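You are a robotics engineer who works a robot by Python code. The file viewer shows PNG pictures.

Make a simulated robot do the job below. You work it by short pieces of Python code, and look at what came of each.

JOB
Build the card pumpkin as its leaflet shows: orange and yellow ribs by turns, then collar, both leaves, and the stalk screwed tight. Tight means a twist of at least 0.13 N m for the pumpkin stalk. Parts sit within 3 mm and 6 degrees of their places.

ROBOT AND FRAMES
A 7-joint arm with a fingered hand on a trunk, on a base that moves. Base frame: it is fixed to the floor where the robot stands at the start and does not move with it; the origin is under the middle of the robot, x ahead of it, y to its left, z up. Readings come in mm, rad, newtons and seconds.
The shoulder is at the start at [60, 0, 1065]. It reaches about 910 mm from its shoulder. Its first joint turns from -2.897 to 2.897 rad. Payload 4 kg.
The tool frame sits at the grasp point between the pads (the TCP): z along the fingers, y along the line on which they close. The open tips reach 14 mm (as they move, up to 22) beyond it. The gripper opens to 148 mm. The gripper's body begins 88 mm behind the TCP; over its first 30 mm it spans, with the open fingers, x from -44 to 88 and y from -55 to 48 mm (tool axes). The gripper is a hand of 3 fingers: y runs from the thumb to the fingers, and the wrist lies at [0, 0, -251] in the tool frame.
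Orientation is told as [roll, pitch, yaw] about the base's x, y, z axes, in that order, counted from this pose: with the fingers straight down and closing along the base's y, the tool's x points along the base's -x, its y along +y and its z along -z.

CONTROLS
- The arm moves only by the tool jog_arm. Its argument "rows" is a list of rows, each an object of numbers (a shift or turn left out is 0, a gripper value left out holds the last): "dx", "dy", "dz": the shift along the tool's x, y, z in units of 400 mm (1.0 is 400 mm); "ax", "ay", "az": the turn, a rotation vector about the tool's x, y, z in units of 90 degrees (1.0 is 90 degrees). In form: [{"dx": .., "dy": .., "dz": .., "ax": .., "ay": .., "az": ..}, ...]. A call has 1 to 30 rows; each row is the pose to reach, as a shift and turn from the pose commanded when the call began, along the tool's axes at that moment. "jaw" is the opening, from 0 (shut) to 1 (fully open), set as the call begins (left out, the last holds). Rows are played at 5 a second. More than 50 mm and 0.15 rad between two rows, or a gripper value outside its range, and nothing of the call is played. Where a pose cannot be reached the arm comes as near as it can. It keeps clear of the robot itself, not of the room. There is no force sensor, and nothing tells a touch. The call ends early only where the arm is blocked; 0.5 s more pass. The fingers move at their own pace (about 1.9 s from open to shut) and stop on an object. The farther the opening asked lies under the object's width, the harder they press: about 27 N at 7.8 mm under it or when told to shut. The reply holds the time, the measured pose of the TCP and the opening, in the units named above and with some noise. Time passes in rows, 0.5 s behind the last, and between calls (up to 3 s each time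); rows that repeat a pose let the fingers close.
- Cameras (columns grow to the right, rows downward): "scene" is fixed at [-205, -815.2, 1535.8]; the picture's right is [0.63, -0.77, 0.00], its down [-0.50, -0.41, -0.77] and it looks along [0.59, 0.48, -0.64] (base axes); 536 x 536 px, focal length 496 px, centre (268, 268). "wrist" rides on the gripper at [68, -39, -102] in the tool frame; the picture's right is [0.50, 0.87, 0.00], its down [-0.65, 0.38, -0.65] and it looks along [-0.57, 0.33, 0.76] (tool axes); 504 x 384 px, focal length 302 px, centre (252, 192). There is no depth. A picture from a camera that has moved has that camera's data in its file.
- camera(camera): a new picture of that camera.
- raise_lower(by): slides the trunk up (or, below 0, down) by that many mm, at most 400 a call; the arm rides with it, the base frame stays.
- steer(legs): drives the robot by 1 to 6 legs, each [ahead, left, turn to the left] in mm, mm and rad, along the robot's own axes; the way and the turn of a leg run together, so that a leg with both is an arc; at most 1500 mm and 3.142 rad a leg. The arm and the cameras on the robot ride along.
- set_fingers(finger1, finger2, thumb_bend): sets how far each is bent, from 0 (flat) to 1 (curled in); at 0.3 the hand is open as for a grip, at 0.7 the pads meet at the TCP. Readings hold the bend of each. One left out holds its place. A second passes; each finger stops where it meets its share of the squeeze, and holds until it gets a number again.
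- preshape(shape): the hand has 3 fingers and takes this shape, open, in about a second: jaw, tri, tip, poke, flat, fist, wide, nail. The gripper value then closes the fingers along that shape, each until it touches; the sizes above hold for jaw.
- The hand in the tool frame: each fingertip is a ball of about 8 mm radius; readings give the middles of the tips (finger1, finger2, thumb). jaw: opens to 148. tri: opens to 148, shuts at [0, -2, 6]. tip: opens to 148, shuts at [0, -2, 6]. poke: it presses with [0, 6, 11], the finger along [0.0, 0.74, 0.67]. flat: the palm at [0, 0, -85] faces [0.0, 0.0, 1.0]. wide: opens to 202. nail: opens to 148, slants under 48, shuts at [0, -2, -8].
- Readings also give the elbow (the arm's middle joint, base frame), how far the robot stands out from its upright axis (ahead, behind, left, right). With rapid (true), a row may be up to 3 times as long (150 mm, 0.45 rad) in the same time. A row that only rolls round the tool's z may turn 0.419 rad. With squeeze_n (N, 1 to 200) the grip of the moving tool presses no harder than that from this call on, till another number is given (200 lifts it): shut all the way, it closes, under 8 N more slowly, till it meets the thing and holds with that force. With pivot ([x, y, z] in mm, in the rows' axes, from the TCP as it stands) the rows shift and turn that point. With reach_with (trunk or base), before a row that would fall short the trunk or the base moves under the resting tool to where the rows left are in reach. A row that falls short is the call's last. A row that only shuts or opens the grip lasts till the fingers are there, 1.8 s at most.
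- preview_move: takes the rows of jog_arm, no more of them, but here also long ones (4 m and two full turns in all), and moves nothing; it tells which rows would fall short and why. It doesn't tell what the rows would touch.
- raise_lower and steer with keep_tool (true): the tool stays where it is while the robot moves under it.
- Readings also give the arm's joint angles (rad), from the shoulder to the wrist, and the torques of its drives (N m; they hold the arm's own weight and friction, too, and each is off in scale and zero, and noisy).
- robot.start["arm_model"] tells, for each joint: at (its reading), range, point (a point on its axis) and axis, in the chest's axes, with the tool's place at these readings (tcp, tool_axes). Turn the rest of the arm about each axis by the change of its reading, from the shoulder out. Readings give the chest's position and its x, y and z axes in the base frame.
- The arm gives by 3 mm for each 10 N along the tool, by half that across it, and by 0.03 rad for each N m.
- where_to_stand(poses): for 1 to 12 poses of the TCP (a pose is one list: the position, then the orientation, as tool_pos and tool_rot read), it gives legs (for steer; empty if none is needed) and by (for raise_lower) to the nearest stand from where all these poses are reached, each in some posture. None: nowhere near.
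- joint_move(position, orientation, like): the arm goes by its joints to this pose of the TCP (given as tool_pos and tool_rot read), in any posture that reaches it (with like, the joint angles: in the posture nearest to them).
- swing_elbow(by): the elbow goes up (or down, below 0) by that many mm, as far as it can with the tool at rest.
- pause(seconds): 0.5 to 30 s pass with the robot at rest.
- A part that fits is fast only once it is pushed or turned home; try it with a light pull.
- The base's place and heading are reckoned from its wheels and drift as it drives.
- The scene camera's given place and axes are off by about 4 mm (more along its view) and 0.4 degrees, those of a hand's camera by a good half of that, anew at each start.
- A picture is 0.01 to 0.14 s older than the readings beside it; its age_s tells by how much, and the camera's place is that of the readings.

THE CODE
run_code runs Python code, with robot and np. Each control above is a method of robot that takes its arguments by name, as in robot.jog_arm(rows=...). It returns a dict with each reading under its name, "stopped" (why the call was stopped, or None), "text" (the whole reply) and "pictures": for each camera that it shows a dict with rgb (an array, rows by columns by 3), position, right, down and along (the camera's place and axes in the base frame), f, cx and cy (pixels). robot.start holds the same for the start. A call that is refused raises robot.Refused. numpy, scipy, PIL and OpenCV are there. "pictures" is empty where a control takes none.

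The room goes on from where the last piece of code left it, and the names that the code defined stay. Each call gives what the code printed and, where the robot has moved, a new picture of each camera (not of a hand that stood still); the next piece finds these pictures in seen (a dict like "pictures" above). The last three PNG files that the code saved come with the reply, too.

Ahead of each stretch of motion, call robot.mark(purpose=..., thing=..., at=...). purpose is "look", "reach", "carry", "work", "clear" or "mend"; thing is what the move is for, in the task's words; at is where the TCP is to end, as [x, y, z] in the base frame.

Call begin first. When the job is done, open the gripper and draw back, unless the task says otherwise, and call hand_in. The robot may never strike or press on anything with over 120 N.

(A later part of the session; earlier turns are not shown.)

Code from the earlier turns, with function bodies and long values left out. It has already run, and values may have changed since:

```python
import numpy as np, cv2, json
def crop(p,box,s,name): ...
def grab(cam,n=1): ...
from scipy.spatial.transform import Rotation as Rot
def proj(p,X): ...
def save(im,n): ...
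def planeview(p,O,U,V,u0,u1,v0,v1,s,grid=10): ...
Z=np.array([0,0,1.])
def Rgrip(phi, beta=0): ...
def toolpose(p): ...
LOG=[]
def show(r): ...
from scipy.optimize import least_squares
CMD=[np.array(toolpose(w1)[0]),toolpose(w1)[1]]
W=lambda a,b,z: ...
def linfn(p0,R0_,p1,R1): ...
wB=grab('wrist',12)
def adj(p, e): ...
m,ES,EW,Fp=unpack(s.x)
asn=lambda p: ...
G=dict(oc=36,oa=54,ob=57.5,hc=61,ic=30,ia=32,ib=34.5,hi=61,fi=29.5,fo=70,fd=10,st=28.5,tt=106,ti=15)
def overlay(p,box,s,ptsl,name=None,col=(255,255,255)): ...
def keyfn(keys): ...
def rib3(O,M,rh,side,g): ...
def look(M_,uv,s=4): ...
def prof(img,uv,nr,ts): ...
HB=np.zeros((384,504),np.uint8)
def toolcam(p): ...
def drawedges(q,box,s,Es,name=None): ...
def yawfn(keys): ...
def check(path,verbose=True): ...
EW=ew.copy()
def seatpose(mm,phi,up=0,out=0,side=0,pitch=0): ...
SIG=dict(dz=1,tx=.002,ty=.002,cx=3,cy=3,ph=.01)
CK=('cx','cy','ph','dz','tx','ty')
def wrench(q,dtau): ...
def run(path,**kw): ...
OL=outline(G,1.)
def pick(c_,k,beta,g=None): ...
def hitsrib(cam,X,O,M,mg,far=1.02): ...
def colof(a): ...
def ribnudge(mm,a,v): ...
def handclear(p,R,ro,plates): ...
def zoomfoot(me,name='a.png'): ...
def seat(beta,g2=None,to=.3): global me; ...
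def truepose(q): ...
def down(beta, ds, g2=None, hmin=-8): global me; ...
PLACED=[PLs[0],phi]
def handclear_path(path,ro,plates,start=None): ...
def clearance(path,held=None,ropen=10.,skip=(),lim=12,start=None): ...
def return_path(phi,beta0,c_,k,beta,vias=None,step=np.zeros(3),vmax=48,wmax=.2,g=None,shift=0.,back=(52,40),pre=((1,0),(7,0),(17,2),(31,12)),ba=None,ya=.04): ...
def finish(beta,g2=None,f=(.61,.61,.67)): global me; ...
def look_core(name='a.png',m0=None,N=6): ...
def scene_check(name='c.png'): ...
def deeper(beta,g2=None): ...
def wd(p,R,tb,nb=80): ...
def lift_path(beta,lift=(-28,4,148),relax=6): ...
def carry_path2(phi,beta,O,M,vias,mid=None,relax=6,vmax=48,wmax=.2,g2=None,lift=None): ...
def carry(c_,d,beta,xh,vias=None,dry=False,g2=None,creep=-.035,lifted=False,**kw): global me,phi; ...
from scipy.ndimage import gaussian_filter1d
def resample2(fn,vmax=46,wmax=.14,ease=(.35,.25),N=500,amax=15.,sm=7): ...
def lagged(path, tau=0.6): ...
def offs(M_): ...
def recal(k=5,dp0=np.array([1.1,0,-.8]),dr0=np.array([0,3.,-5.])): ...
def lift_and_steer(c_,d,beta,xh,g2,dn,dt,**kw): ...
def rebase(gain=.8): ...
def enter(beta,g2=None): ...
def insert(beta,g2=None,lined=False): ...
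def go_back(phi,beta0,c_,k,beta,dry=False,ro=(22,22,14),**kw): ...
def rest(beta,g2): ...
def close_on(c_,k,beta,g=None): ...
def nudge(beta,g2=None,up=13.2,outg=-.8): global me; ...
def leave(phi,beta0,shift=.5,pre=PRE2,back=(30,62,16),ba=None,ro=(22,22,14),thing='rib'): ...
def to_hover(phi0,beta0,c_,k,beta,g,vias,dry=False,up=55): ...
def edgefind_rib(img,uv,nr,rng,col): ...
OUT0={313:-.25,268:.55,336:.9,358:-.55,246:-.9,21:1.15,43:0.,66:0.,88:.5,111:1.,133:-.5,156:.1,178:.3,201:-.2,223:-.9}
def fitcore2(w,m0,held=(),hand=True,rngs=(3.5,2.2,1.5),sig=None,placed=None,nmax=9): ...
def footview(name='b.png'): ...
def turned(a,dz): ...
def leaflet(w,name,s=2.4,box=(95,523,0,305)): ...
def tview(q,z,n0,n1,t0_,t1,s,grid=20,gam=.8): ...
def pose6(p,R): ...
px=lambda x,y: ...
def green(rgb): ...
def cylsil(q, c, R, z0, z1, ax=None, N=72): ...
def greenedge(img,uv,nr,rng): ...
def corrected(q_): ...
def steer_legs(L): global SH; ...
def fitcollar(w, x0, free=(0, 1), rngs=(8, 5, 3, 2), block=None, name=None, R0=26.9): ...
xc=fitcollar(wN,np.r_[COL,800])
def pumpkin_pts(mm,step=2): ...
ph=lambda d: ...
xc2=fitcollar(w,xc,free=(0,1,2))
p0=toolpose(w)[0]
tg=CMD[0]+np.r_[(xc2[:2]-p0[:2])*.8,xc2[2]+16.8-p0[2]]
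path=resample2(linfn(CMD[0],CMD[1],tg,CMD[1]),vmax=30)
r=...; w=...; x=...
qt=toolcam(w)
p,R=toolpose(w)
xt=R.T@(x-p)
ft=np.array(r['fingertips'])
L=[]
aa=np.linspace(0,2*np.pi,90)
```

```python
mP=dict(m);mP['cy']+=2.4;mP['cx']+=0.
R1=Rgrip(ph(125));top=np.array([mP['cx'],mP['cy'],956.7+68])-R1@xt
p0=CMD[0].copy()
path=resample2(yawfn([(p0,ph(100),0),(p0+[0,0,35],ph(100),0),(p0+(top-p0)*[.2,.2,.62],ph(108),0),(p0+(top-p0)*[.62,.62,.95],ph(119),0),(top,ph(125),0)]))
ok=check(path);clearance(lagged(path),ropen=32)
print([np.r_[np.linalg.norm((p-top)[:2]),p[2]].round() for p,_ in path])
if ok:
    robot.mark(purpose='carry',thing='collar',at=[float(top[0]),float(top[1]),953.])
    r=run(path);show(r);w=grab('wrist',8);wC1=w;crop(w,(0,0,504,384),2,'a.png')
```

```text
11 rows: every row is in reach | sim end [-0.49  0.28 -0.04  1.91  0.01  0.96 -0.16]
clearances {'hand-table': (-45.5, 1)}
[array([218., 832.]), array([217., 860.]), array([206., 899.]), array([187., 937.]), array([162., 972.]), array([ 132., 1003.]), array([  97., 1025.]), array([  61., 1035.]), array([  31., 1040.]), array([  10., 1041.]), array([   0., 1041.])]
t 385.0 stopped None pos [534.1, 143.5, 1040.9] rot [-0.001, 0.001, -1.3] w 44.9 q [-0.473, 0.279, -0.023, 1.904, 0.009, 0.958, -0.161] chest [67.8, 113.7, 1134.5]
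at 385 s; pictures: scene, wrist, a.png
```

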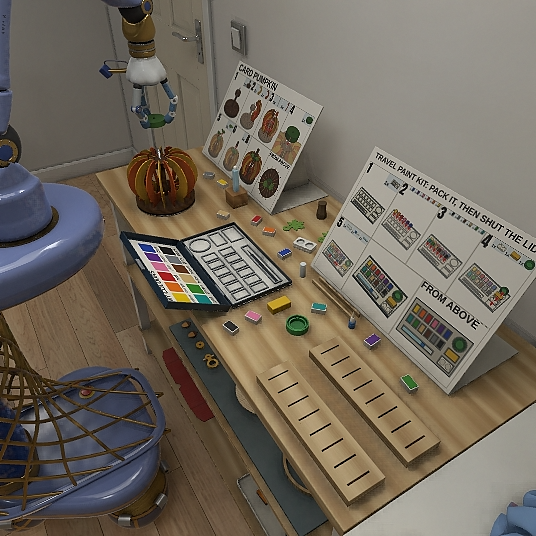

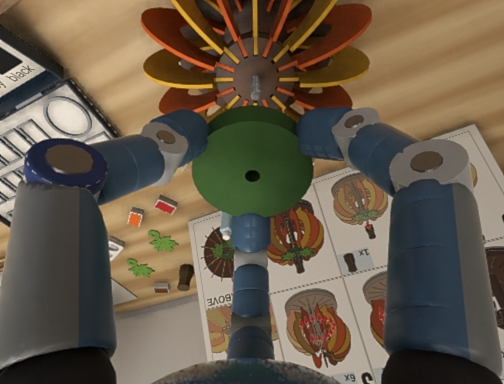

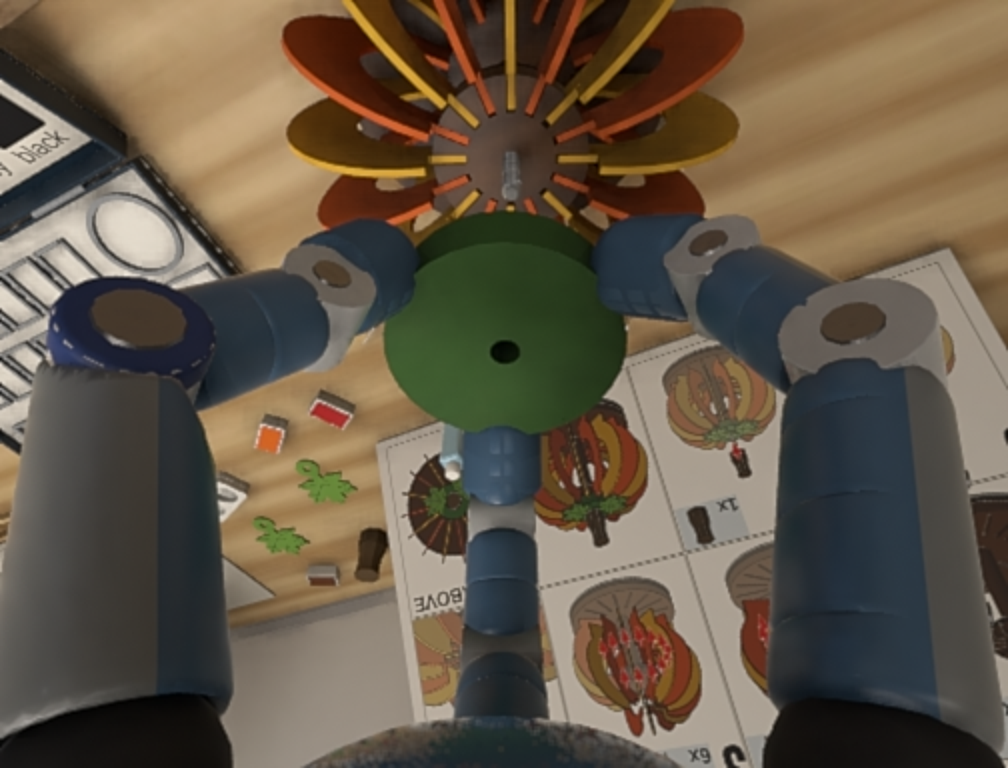

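```python
OT=OL[(OL[:,1]>104)&(OL[:,0]>31)&(OL[:,0]<72)&(OL[:,1]>107)];OT=OT[np.argsort(OT[:,0])][::2]
TAB=np.c_[np.arange(17,27,1.5),np.full(7,G['tt'])]
def toppts(mm):
    X=[];T=[];I=[]
    for j,a in enumerate(PLACED):
        O,M=seatpose(mm,a+mm['ph']-m['ph'])
        for k,C in enumerate((TAB,OT)):
            P=rib3(O,M,C,np.zeros(len(C)),G);tg=np.gradient(P,axis=0);X.append(P);T.append(tg/np.linalg.norm(tg,axis=1)[:,None]);I.append(np.c_[np.full(len(C),j),np.full(len(C),k)])
    return np.vstack(X),np.vstack(T),np.vstack(I)
def fittop(w,m0,block=None,rngs=(3,1.5,1.),keys=('cx','cy','dz','ph','tx','ty'),sig=(5,5,3,.05,.003,.003),tabs=True,q=None):
    q=adj(w,EW) if q is None else q;x0=np.array([m0[k] for k in keys],float);x=x0.copy();img=q['rgb']
    for rng in rngs:
        mm={**m0,**dict(zip(keys,x))};X,T,I=toppts(mm);uv=proj(q,X);tt=proj(q,X+T*.2)-uv;ln=np.linalg.norm(tt,axis=1);tt/=ln[:,None];nr=np.c_[tt[:,1],-tt[:,0]]
        S=np.array([seatpose(mm,a+mm['ph']-m['ph'])[1][:,1] for a in PLACED])[I[:,0]];hw=np.abs(((proj(q,X+S*1.215)-uv)*nr).sum(1))
        ok=(uv[:,0]>4)&(uv[:,0]<500)&(uv[:,1]>4)&(uv[:,1]<380)&(hw>.7)
        if not tabs: ok&=I[:,1]==1
        if block is not None: ok&=look(block,uv,1)==0
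        for i,a in enumerate(PLACED): ok&=(I[:,0]==i)|~hitsrib(q['position'],X+[0,0,.3],*seatpose(mm,a+mm['ph']-m['ph']),.3,2.)
        ts=np.arange(-10,10.01,.125);pr=prof(img,uv,nr,ts);off=np.full(len(X),np.nan)
        for i in np.where(ok)[0]:
            Y_=colof(PLACED[I[i,0]])!='O';c=pr[i];s=(c[:,0]+c[:,1])/2-c[:,2] if Y_ else c[:,0]-(c[:,1]+c[:,2])/2
            s=s+.5*c[:,0];ker=gaussian_filter1d(s,max(hw[i]*.6,.5)*8);j=np.argmax(ker-999*(np.abs(ts)>rng));hu=c[j,1]/c[j,0]
            if (Y_ and not .68<hu<.95) or (not Y_ and not .3<hu<.6) or c[j,2]>.5*c[j,0]: continue
            k=int((hw[i]+1.6)*8);
            if j-k-4<0 or j+k+5>len(ts): continue
            lo,hi,pk=s[j-k-2:j-k+3].mean(),s[j+k-2:j+k+3].mean(),s[j-2:j+3].mean()
            if pk-max(lo,hi)<.22*pk: continue
            a_=j-np.argmax(s[j::-1]<(pk+lo)/2);b_=j+np.argmax(s[j:]<(pk+hi)/2)
            ta=ts[a_]+.125*((pk+lo)/2-s[a_])/(s[a_+1]-s[a_]);tb=ts[b_]-.125*((pk+hi)/2-s[b_])/(s[b_-1]-s[b_])
            if abs((tb-ta)/2-hw[i])<.7: off[i]=(ta+tb)/2
        ok=np.isfinite(off);E=dict(uv=(uv+nr*off[:,None])[ok],nr=nr[ok]);res=lambda v:((proj(q,toppts({**m0,**dict(zip(keys,v))})[0][ok])-E['uv'])*E['nr']).sum(1)
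        c_=1.5 if rng<2 else 5
        s=least_squares(lambda v:np.r_[(lambda r:np.sign(r)*c_*np.sqrt(np.log1p((r/c_)**2)))(res(v)/.4),(v-x0)/np.array(sig)],x,x_scale=np.array(sig));x=s.x
    rr=res(x);cov=np.linalg.inv(s.jac.T@s.jac)
    print('top',dict(zip(keys,x.round(4))),'n',ok.sum(),'med',np.median(np.abs(rr)).round(2),'sd',np.sqrt(np.diag(cov)).round(3));return {**m0,**dict(zip(keys,x))},(E,rr)
def edgeoff(img,uv,nr,rng,chan,sign,thr):
    ts=np.arange(-rng-3,rng+3.01,.125);pr=chan(prof(img,uv,nr,ts));g=sign*gaussian_filter1d(pr,5,axis=1,order=1)*8;j=np.argmax(g-999*(np.abs(ts)>rng),axis=1);out=np.full(len(uv),np.nan)
    for i in range(len(uv)):
        if g[i,j[i]]>thr and abs(ts[j[i]])<rng-.1: out[i]=ts[j[i]]
    return out
def fitheld(w,x0,rngs=(5,2.5,1.5),q=None,R0=26.9):
    # collar in the tool frame: underside centre, two tilts, hole radius
    q=toolcam(w) if q is None else q;x=np.array(x0,float);aa=np.linspace(0,2*np.pi,120,endpoint=False);sg=-1 if q['along'][2]>0 else 1
    def circ(x,r,h,a): return x[:3]+np.c_[r*np.cos(a),r*np.sin(a),sg*h+0*a]@Rot.from_rotvec([x[3],x[4],0]).as_matrix().T
    for rng in rngs:
        Es=[]
        for kind,rf,h in (('bot',lambda x:R0,0),('top',lambda x:R0,14),('far',lambda x:R0,14),('hole',lambda x:x[5],14)):
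            a=aa if kind!='hole' else aa[::4];X=circ(x,rf(x),h,a);uv=proj(q,X);nr=proj(q,circ(x,rf(x),h,a+.01))-uv;nr=np.c_[nr[:,1],-nr[:,0]]/np.linalg.norm(nr,axis=1)[:,None];nr*=np.sign(((uv-proj(q,circ(x,0,h,a)))*nr).sum(1))[:,None]
            u=np.c_[np.cos(a),np.sin(a),0*a];nearv=((q['position']-X)*u).sum(1)
            ok={'bot':nearv>25,'top':nearv>25,'far':nearv<-8,'hole':a>-1}[kind]
            if kind in('bot','far'): off=greenedge(q['rgb'],uv,nr,rng)
            elif kind=='top': off=edgeoff(q['rgb'],uv,nr,rng,lambda c:c[...,1],-1,3)
            else: off=edgeoff(q['rgb'],uv,nr,rng,lambda c:c[...,1],1,5)
            ok&=np.isfinite(off);Es.append((rf,h,a[ok],(uv+nr*off[:,None])[ok],nr[ok]))
        f=lambda x:[((proj(q,circ(x,rf(x),h,a))-uv)*nr).sum(1) for rf,h,a,uv,nr in Es]
        s=least_squares(lambda x:np.concatenate(f(x)),x,loss='cauchy',f_scale=.4 if rng<3 else 2,x_scale=[1,1,1,.02,.02,1]);x=s.x
    print('collar',x.round(3),[len(e[2]) for e in Es],np.median(np.abs(s.fun)).round(2));return x,[(dict(uv=e[3],nr=e[4]),r_) for e,r_ in zip(Es,f(x))]
xh,D=fitheld(w,np.r_[xt+[0,0,-1.5],0,0,3.4])
mT,Dt=fittop(w,mP)
drawedges(w,(136,0,376,225),4,D+[Dt],'a.png')
p,R=toolpose(w);print('hole world',p+R@xh[:3],'tool',p-CMD[0],Rot.from_matrix(R@CMD[1].T).as_rotvec()*1e3)
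aa=np.linspace(0,2*np.pi,24);overlay(adj(w,EW),(226,55,286,115),14,pumpkin_pts(mT)[-2:],'b.png')
```

```text
collar [-2.29  2.15 15.59 -0.01  0.01  3.3 ] [32, 29, 49, 30] 0.11
top {'cx': np.float64(537.4766), 'cy': np.float64(143.9341), 'dz': np.float64(-2.9581), 'ph': np.float64(3.5541), 'tx': np.float64(0.0003), 'ty': np.float64(0.0007)} n 138 med 0.2 sd [0.36 0.35 0.86 0.   0.   0.  ]
hole world [ 536.76  142.17 1024.33] tool [ 0.48  0.82 -1.55] [-1.41 -0.56  2.21]
at 385 s; pictures: a.png, b.png
```

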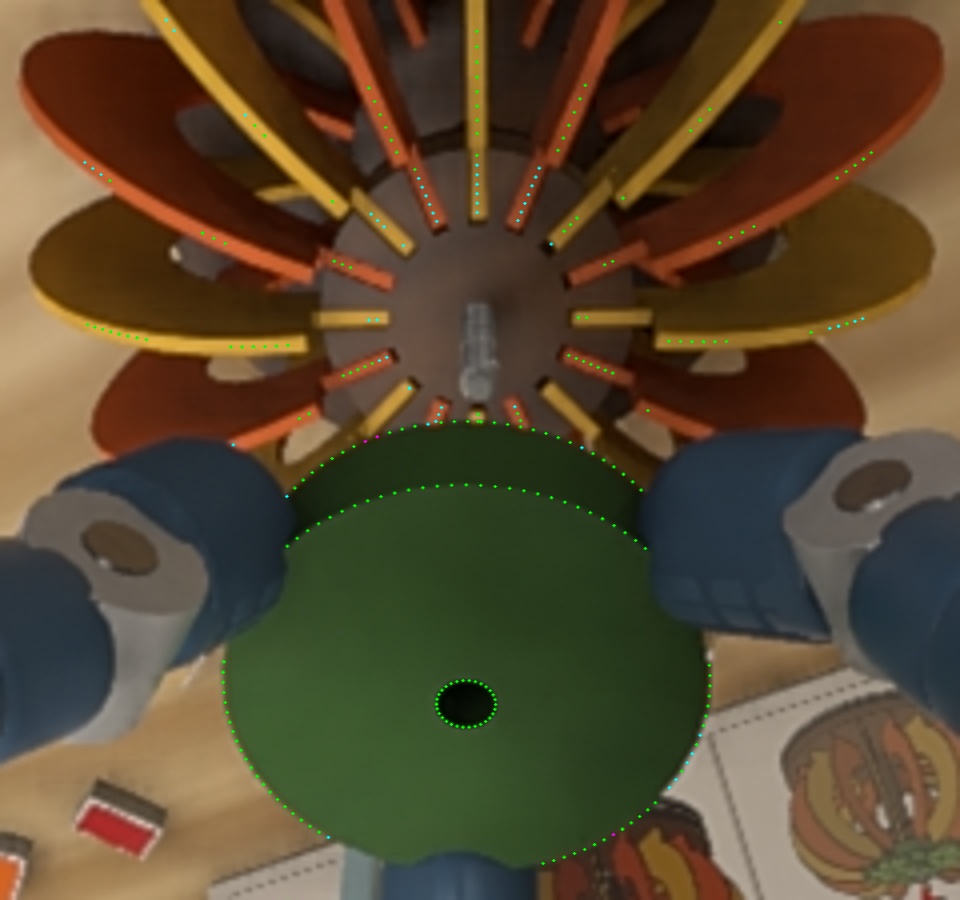

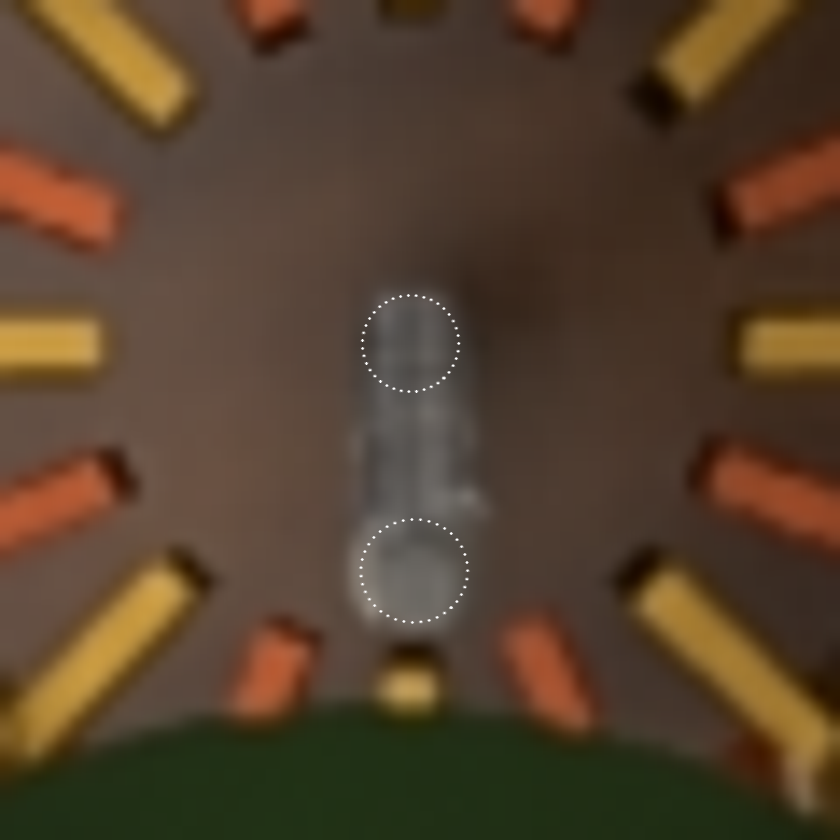

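```python
print(HB.shape,HB.dtype,SIG,CK,OUT0)
def handmask(w):
    c=cv2.GaussianBlur(w['rgb'],(0,0),.8).astype(float);mk=((c[...,2]>c[...,0]*1.02)|(c[...,1]>c[...,0]*1.1)).astype(np.uint8)
    mk=cv2.morphologyEx(mk,cv2.MORPH_OPEN,np.ones((5,5),np.uint8));mk=np.maximum.accumulate(mk,0);return cv2.dilate(mk,np.ones((5,5),np.uint8))
hm=handmask(w);hm4=cv2.resize(hm,None,fx=4,fy=4,interpolation=cv2.INTER_NEAREST)
mc,draw,nv=fitcore2(w,mT,[],hand=hm4*HB.max(),placed=PLACED,nmax=12);print(nv,{k:round(float(mc[k]),4) for k in CK})
drawedges(w,(136,0,376,125),4,draw,'a.png')
for dz in (-3,-1.5,0):
    fittop(w,{**mT,'dz':dz},sig=(5,5,.01,.05,.002,.002))
```

```text
(384, 504) uint8 {'dz': 1.5, 'tx': 0.003, 'ty': 0.003, 'cx': 3, 'cy': 3, 'ph': 0.01} ('cx', 'cy', 'ph', 'dz', 'tx', 'ty') {313: -0.25, 268: 0.55, 336: 0.9, 358: -0.55, 246: -0.9, 21: 1.15, 43: 0.0, 66: 0.0, 88: 0.5, 111: 1.0, 133: -0.5, 156: 0.1, 178: 0.3, 201: -0.2, 223: -0.9}
{223: [0.1, -0.0, -0.7, 0.1], 66: [0.0, 0.0, 0.2, 0.5], 246: [0.1, 0.1, -0.9, 0.4], 88: [0.0, -0.0, 0.6, 0.6], 268: [0.0, 0.1, 0.8, 0.5], 43: [0.0, -0.0, 0.3, 0.6], 201: [-0.0, 0.1, -0.3, 0.5], 178: [-0.0, 0.0, 0.2, 0.4], 111: [0.0, -0.1, 0.9, 0.6], 133: [-0.0, -0.0, -0.3, 0.4], 291: [-0.0, 0.1, 0.3, 0.5], 21: [-0.0, -0.0, 1.5, 0.7]} {'cx': 537.0316, 'cy': 144.385, 'ph': 3.5577, 'dz': -0.3381, 'tx': 0.0002, 'ty': 0.001}
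top {'cx': np.float64(537.4769), 'cy': np.float64(143.8991), 'dz': np.float64(-3.0), 'ph': np.float64(3.5541), 'tx': np.float64(0.0003), 'ty': np.float64(0.0009)} n 138 med 0.19 sd [0.21 0.21 0.01 0.   0.   0.  ]
top {'cx': np.float64(537.0563), 'cy': np.float64(144.2989), 'dz': np.float64(-1.5002), 'ph': np.float64(3.5539), 'tx': np.float64(0.0001), 'ty': np.float64(0.001)} n 140 med 0.23 sd [0.21 0.21 0.01 0.   0.   0.  ]
top {'cx': np.float64(536.6654), 'cy': np.float64(144.7043), 'dz': np.float64(-0.0003), 'ph': np.float64(3.5539), 'tx': np.float64(-0.0004), 'ty': np.float64(0.0011)} n 138 med 0.24 sd [0.21 0.21 0.01 0.   0.   0.  ]
at 385 s; pictures: a.png
```

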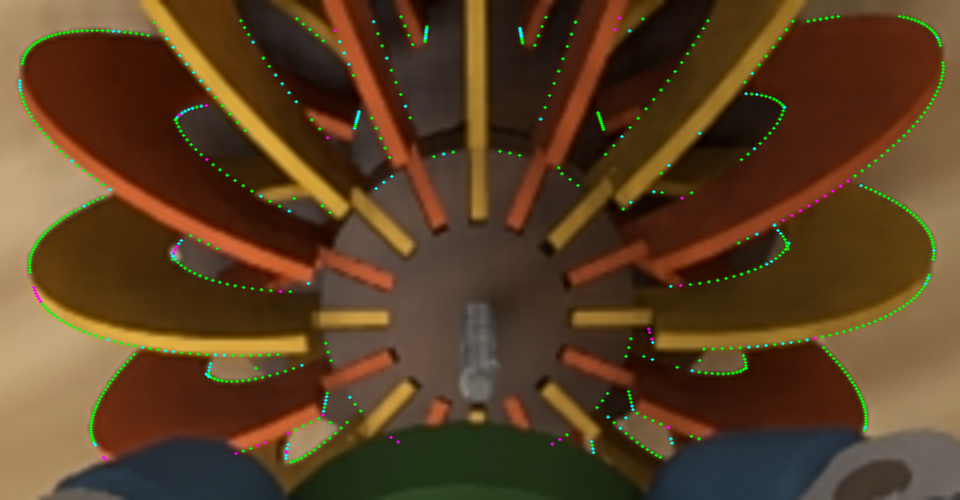

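```python
p,R=toolpose(w);hole=p+R@xh[:3];rodtop=np.array([536.95,144.45,957.2-1.])
d=rodtop+[0,0,5]-hole;print(d)
path=resample2(keyfn([(CMD[0],CMD[1]),(CMD[0]+d*[.8,.8,.5],CMD[1]),(CMD[0]+d,CMD[1])]),vmax=30,ease=(.35,.2))
r=run(path);show(r);w=grab('wrist',8);wC2=w
xh,D=fitheld(w,xh);p,R=toolpose(w);hole=p+R@xh[:3];print('hole',hole,'tool',p-CMD[0],Rot.from_matrix(R@CMD[1].T).as_rotvec()*1e3)
mT2,Dt=fittop(w,{**mc,'dz':-.5},sig=(5,5,1,.05,.002,.002))
hm4=cv2.resize(handmask(w),None,fx=4,fy=4,interpolation=cv2.INTER_NEAREST)
mc2,draw,nv=fitcore2(w,mT2,[],hand=hm4*HB.max(),placed=PLACED,nmax=12);print(nv,{k:round(float(mc2[k]),4) for k in CK})
drawedges(w,(106,0,406,225),3,D+[Dt],'a.png');drawedges(w,(106,0,406,225),3,draw,'b.png')
```

```text
[  0.19   2.28 -63.13]
t 386.5 stopped None pos [535.1, 145.3, 978.6] rot [-0.001, 0.001, -1.3] w 44.6 q [-0.471, 0.386, -0.016, 1.974, 0.009, 0.782, -0.157] chest [68.0, 113.7, 1134.5]
collar [-2.15  2.17 15.41  0.    0.01  3.29] [31, 29, 56, 30] 0.13
hole [537.36 143.76 962.45] tool [ 0.94 -0.03 -0.47] [-0.21  0.93  2.26]
top {'cx': np.float64(537.0713), 'cy': np.float64(144.9403), 'dz': np.float64(0.5771), 'ph': np.float64(3.5577), 'tx': np.float64(-0.0028), 'ty': np.float64(-0.0019)} n 98 med 0.19 sd [0.31 0.32 0.46 0.   0.   0.  ]
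{88: [0.0, -0.1, 0.7, 0.7], 223: [0.1, -0.1, -0.4, -0.0], 201: [-0.0, 0.1, -0.2, 0.5], 111: [0.1, -0.1, 1.1, 0.6], 246: [0.0, 0.0, -0.6, 0.2], 66: [-0.0, 0.1, 0.1, 0.3], 21: [0.0, -0.0, 1.1, 0.5], 178: [0.1, 0.0, 0.4, 0.4], 133: [-0.0, -0.1, -0.3, 0.5], 291: [0.0, -0.0, 0.3, 0.5], 156: [-0.1, 0.0, 0.1, 0.4]} {'cx': 537.4067, 'cy': 144.2111, 'ph': 3.5598, 'dz': 0.1222, 'tx': -0.0009, 'ty': -0.0003}
at 387 s; pictures: scene, wrist, a.png, b.png
```

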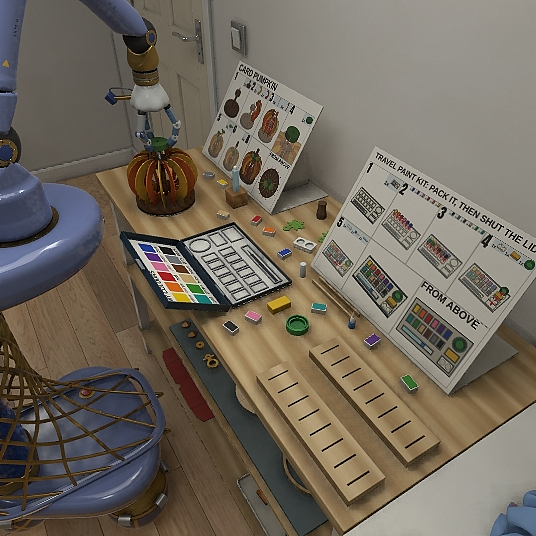

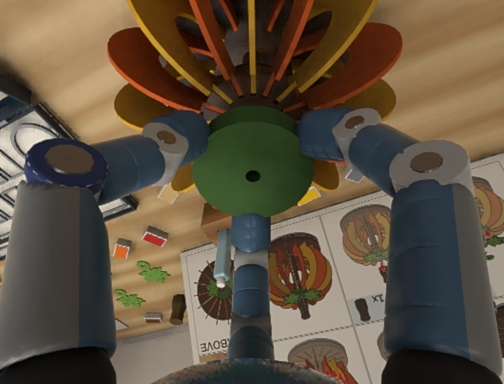

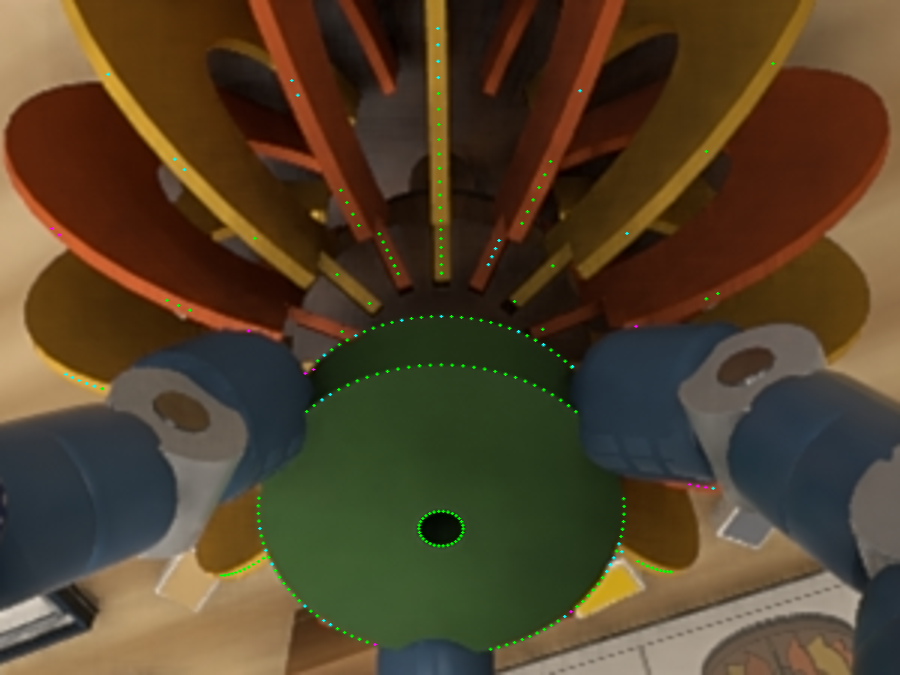

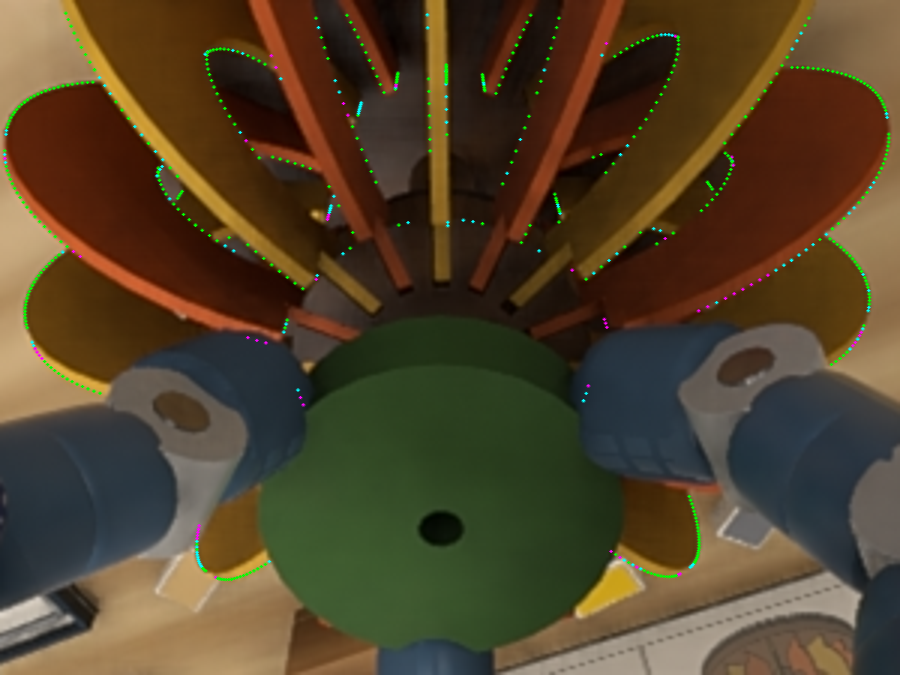

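```python
tq0=np.array(LOG[-1]['joint torques'])
p0=CMD[0].copy();path=[(p0+[-.25,.5,-2.5],CMD[1]),(p0+[-.25,.5,-5.5],CMD[1]),(p0+[-.25,.5,-8.5],CMD[1]),(p0+[-.25,.5,-11.5],CMD[1])]
r=run(path);show(r);w=grab('wrist',8);wC3=w
xh1,D=fitheld(w,xh);p,R=toolpose(w);hole=p+R@xh1[:3];print('hole',hole,'tool',p-CMD[0],Rot.from_matrix(R@CMD[1].T).as_rotvec()*1e3)
print(wrench(r['joint angles'],np.array(r['joint torques'])-tq0))
mT3,Dt=fittop(w,{**mc2,'dz':0,'tx':0,'ty':0},sig=(5,5,1,.05,.001,.001))
drawedges(w,(106,0,406,225),3,D+[Dt],'a.png')
```

```text
t 387.8 stopped None pos [536.1, 145.2, 967.5] rot [-0.001, 0.001, -1.3] w 44.6 q [-0.471, 0.407, -0.016, 1.984, 0.009, 0.75, -0.157] chest [67.9, 113.7, 1134.5]
collar [-2.08  2.18 15.31  0.    0.01  3.29] [27, 29, 56, 30] 0.13
hole [537.78 142.98 950.79] tool [ 1.58 -1.38 -0.74] [-0.09 -1.51  3.  ]
[0.3  0.29 0.74]
top {'cx': np.float64(537.9336), 'cy': np.float64(143.6751), 'dz': np.float64(0.4444), 'ph': np.float64(3.5597), 'tx': np.float64(-0.0002), 'ty': np.float64(-0.001)} n 103 med 0.22 sd [0.29 0.28 0.47 0.   0.   0.  ]
at 388 s; pictures: scene, wrist, a.png
```

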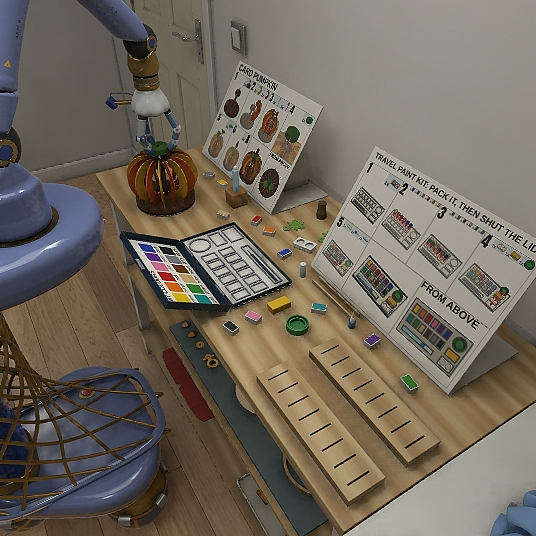

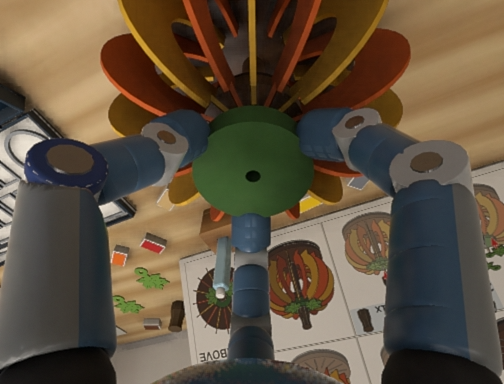

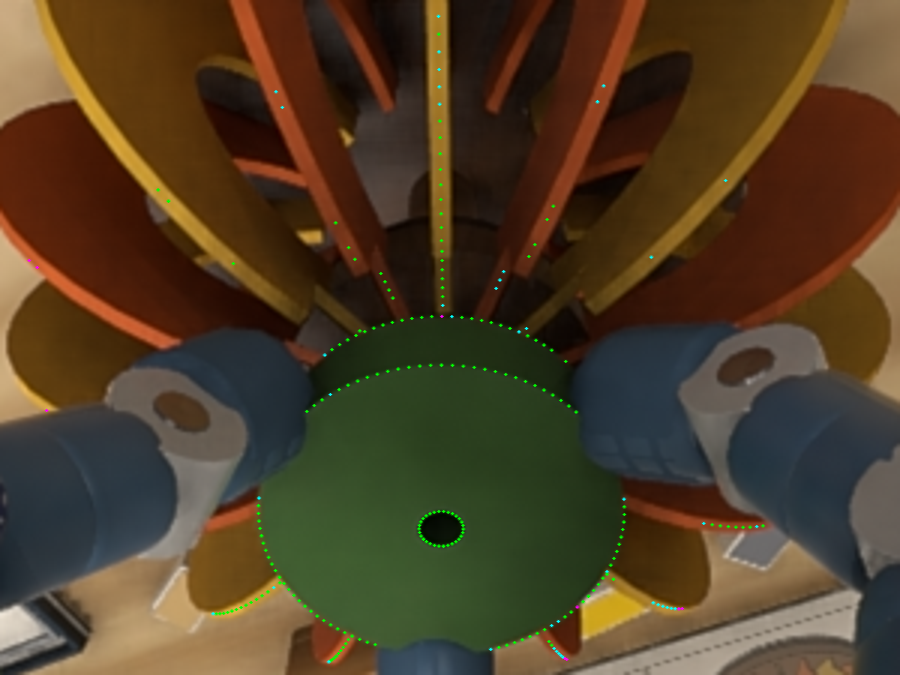

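```python
p0=CMD[0].copy();path=[(p0+[0,.3,-4],CMD[1]),(p0+[0,.3,-8],CMD[1]),(p0+[0,.3,-10.3],CMD[1])]
r=run(path);show(r);w=grab('wrist',8);wC4=w
xh1,D=fitheld(w,xh1);p,R=toolpose(w);hole=p+R@xh1[:3];print('hole',hole,'tool',p-CMD[0])
F=wrench(r['joint angles'],np.array(r['joint torques'])-tq0);print(F)
crop(w,(106,0,406,225),3,'b.png')
if abs(xh1[2]-15.3)<1:
    robot.mark(purpose='clear',thing='collar',at=[float(x) for x in CMD[0]])
    r=robot.jog_arm(rows=[{}],jaw=64/148);show(r);w=grab('wrist',8);wC5=w
    crop(w,(106,0,406,225),3,'a.png')
```

```text
t 388.7 stopped None pos [534.7, 146.8, 957.2] rot [-0.001, 0.001, -1.3] w 44.3 q [-0.499, 0.426, -0.047, 1.993, 0.03, 0.723, -0.173] chest [67.9, 113.7, 1134.9]
collar [-1.82  2.32 15.09  0.    0.01  0.65] [27, 29, 55, 25] 0.13
hole [537.62 144.77 940.54] tool [ 1.34 -0.18 -0.91]
[ 0.22  0.3  -1.16]
t 390.1 stopped None pos [534.8, 146.8, 957.2] rot [-0.001, 0.001, -1.3] w 62.9 q [-0.499, 0.428, -0.047, 1.993, 0.03, 0.723, -0.173] chest [67.9, 113.6, 1135.0]
at 390 s; pictures: scene, wrist, b.png, a.png
```

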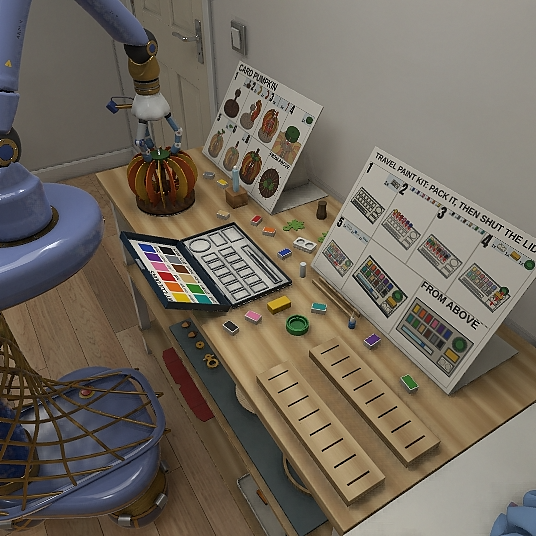

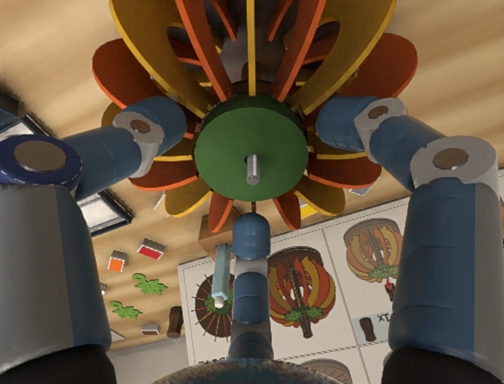

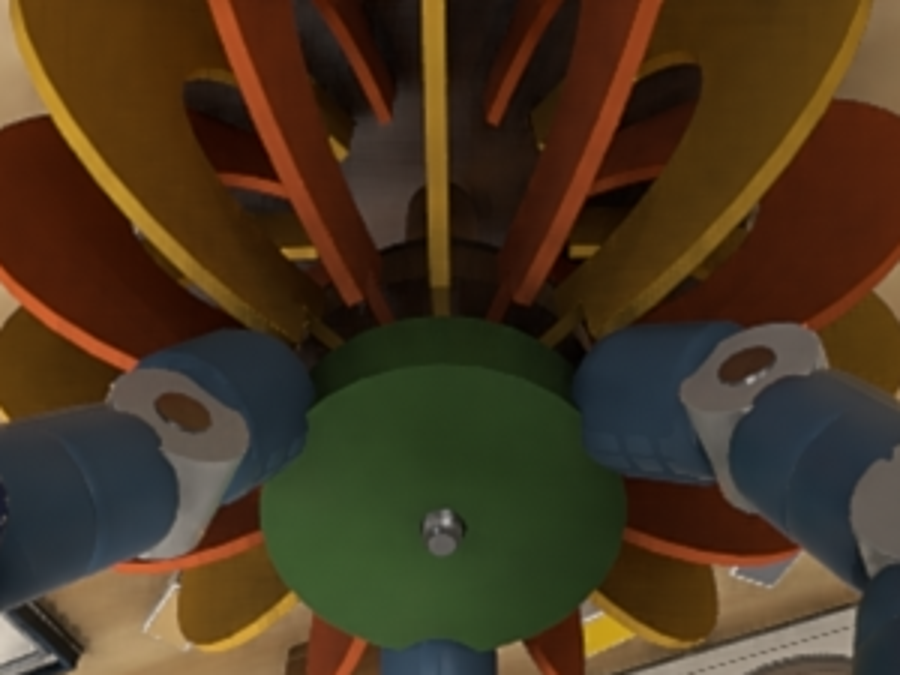

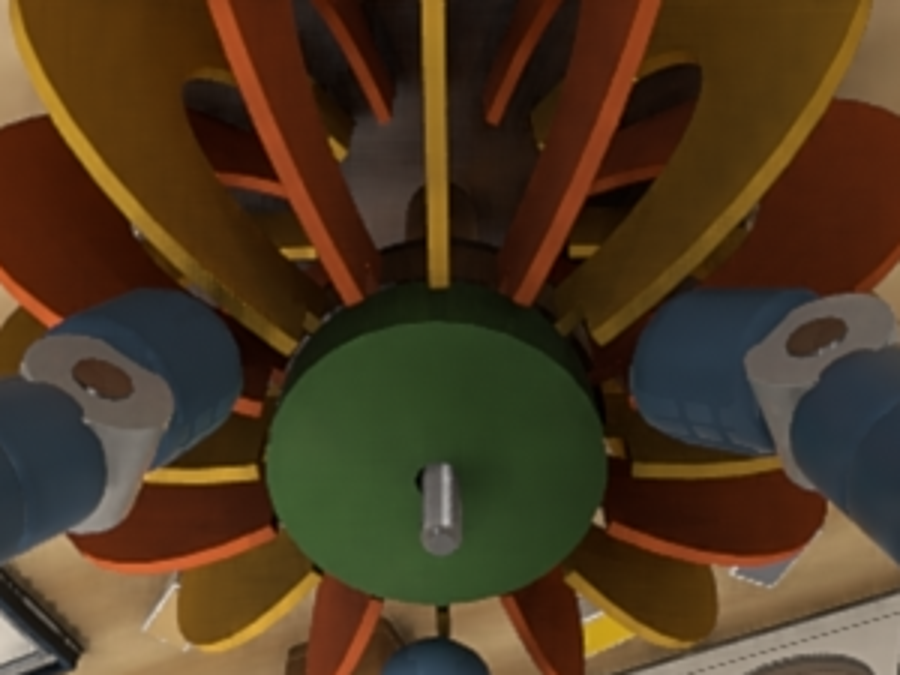

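```python
q=adj(w,EW)
mT5,Dt=fittop(w,{**mc2,'dz':0,'tx':0,'ty':0},sig=(5,5,1,.05,.001,.001),tabs=False)
def fitseat(w,x0,rngs=(6,3,1.5),R0=26.9,free=(0,1,2,3,4)):
    q=adj(w,EW);x=np.array(x0,float);aa=np.linspace(0,2*np.pi,120,endpoint=False);free=list(free)
    circ=lambda x,a,h=14:x[:3]+np.c_[R0*np.cos(a),R0*np.sin(a),h+0*a]@Rot.from_rotvec([x[3],x[4],0]).as_matrix().T
    for rng in rngs:
        X=circ(x,aa);uv=proj(q,X);nr=proj(q,circ(x,aa+.01))-uv;nr=np.c_[nr[:,1],-nr[:,0]]/np.linalg.norm(nr,axis=1)[:,None];nr*=np.sign(((uv-uv.mean(0))*nr).sum(1))[:,None]
        nearv=((q['position']-X)*np.c_[np.cos(aa),np.sin(aa),0*aa]).sum(1)
        off=np.where(nearv>20,edgeoff(q['rgb'],uv,nr,rng,lambda c:c[...,1],-1,3),np.where(nearv<-5,greenedge(q['rgb'],uv,nr,rng),np.nan));ok=np.isfinite(off);E=dict(uv=(uv+nr*off[:,None])[ok],nr=nr[ok])
        def f(v):
            y=x.copy();y[free]=v;return ((proj(q,circ(y,aa[ok]))-E['uv'])*E['nr']).sum(1)
        s=least_squares(f,x[free],loss='cauchy',f_scale=.4 if rng<3 else 2);x[free]=s.x
    print('collar',x.round(3),ok.sum(),np.median(np.abs(s.fun)).round(2));return x,(E,s.fun)
xs,Ds=fitseat(w,[mT5['cx'],mT5['cy'],929,0,0]);xs0,_=fitseat(w,np.r_[xs[:3],0,0],free=(0,1,2))
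drawedges(w,(166,70,336,220),6,[Ds,Dt],'a.png')
aa=np.linspace(0,2*np.pi,30);c=np.array([mT5['cx'],mT5['cy'],0])
overlay(q,(232,145,272,192),20,[c+np.c_[2.8*np.cos(aa),2.8*np.sin(aa),0*aa+z] for z in (xs0[2]+14,956.7+mT5['dz'])],'b.png')
```

```text
top {'cx': np.float64(537.4643), 'cy': np.float64(144.6393), 'dz': np.float64(-0.0807), 'ph': np.float64(3.5567), 'tx': np.float64(0.0002), 'ty': np.float64(-0.0002)} n 118 med 0.19 sd [0.23 0.25 0.35 0.   0.   0.  ]
collar [537.15 143.94 928.11   0.     0.  ] 104 0.13
collar [537.22 143.85 928.     0.     0.  ] 105 0.13
at 390 s; pictures: a.png, b.png
```

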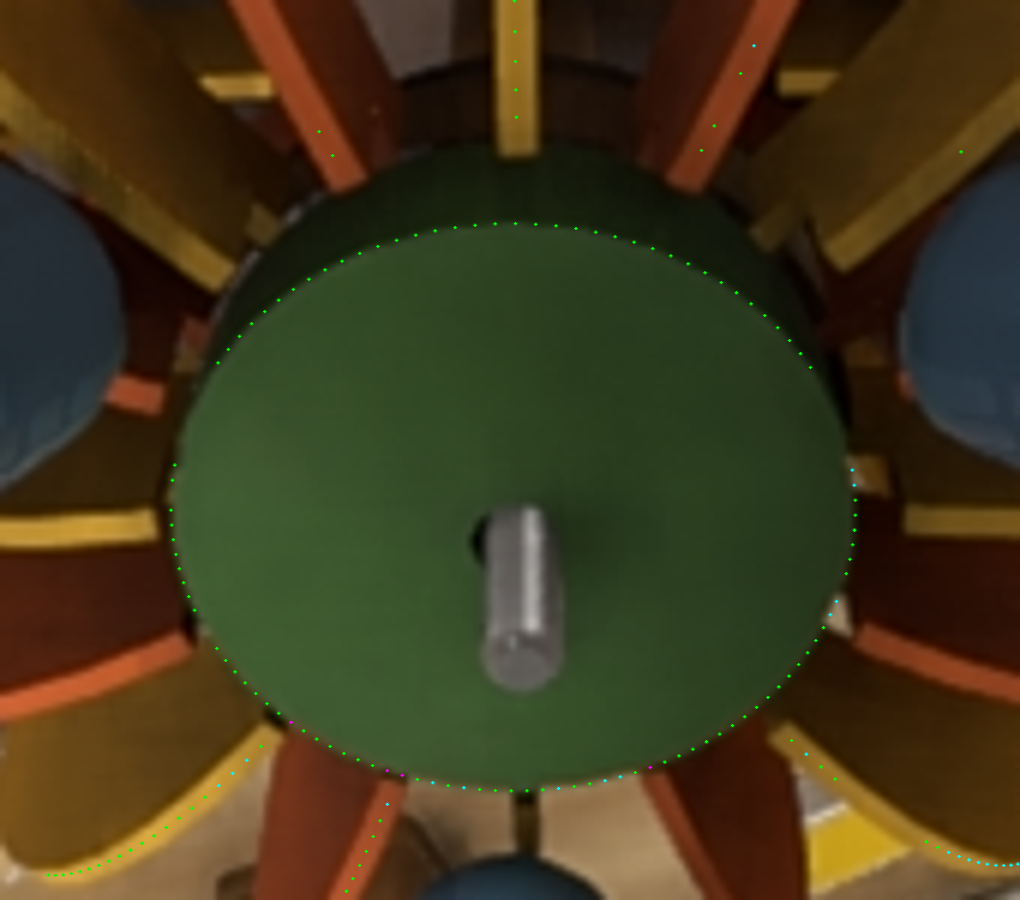

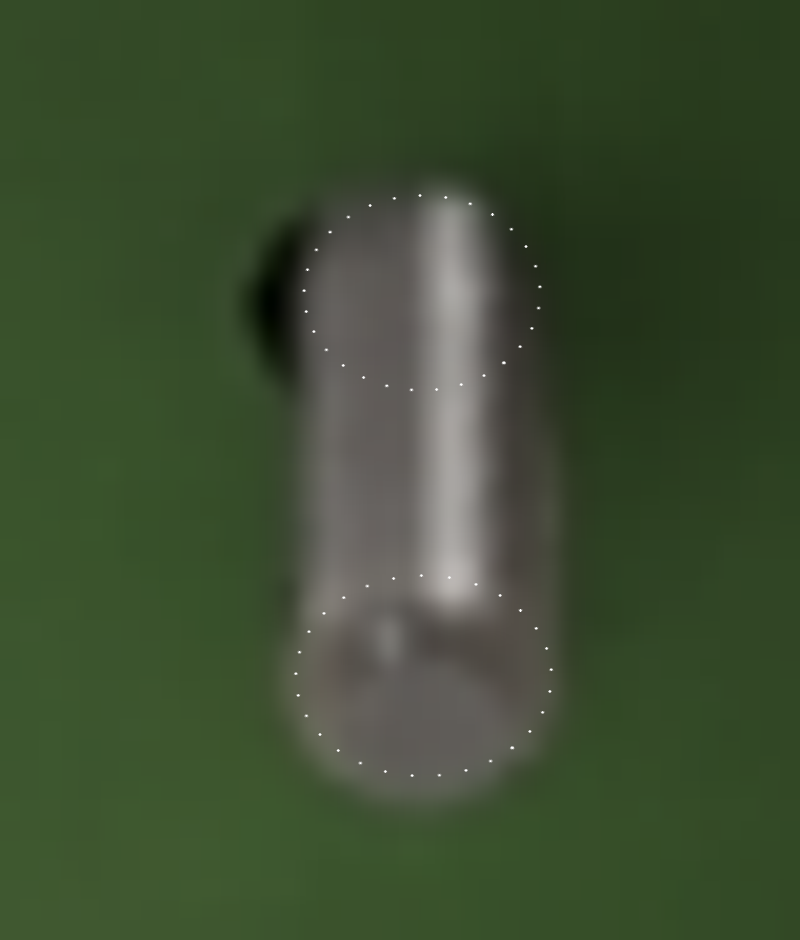

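```python
mQ=dict(mT5);ROD=np.array([537.3,144.5,958.5])
ims=[tview(adj(ww,EW),802,640,830,-110,80,4,grid=20) for ww in (wC1,wC5)]
save(np.hstack(ims),'a.png')
sc=grab('scene',8);save(tview(asn(sc),802,640,830,-110,80,4,grid=20),'b.png')
a_=[]
for ww in (wB,wC3):
    q=adj(ww,EW);q['rgb']=(255*(q['rgb']/255.)**.7).astype(np.uint8);V=W(.494,0,.869)
    a_.append(planeview(q,W(668,523,800),W(0,-1,0),V,310,428,0,130,6,grid=0))
save(np.hstack(a_),'c.png')
```

```text
at 390 s; pictures: a.png, b.png, c.png
```

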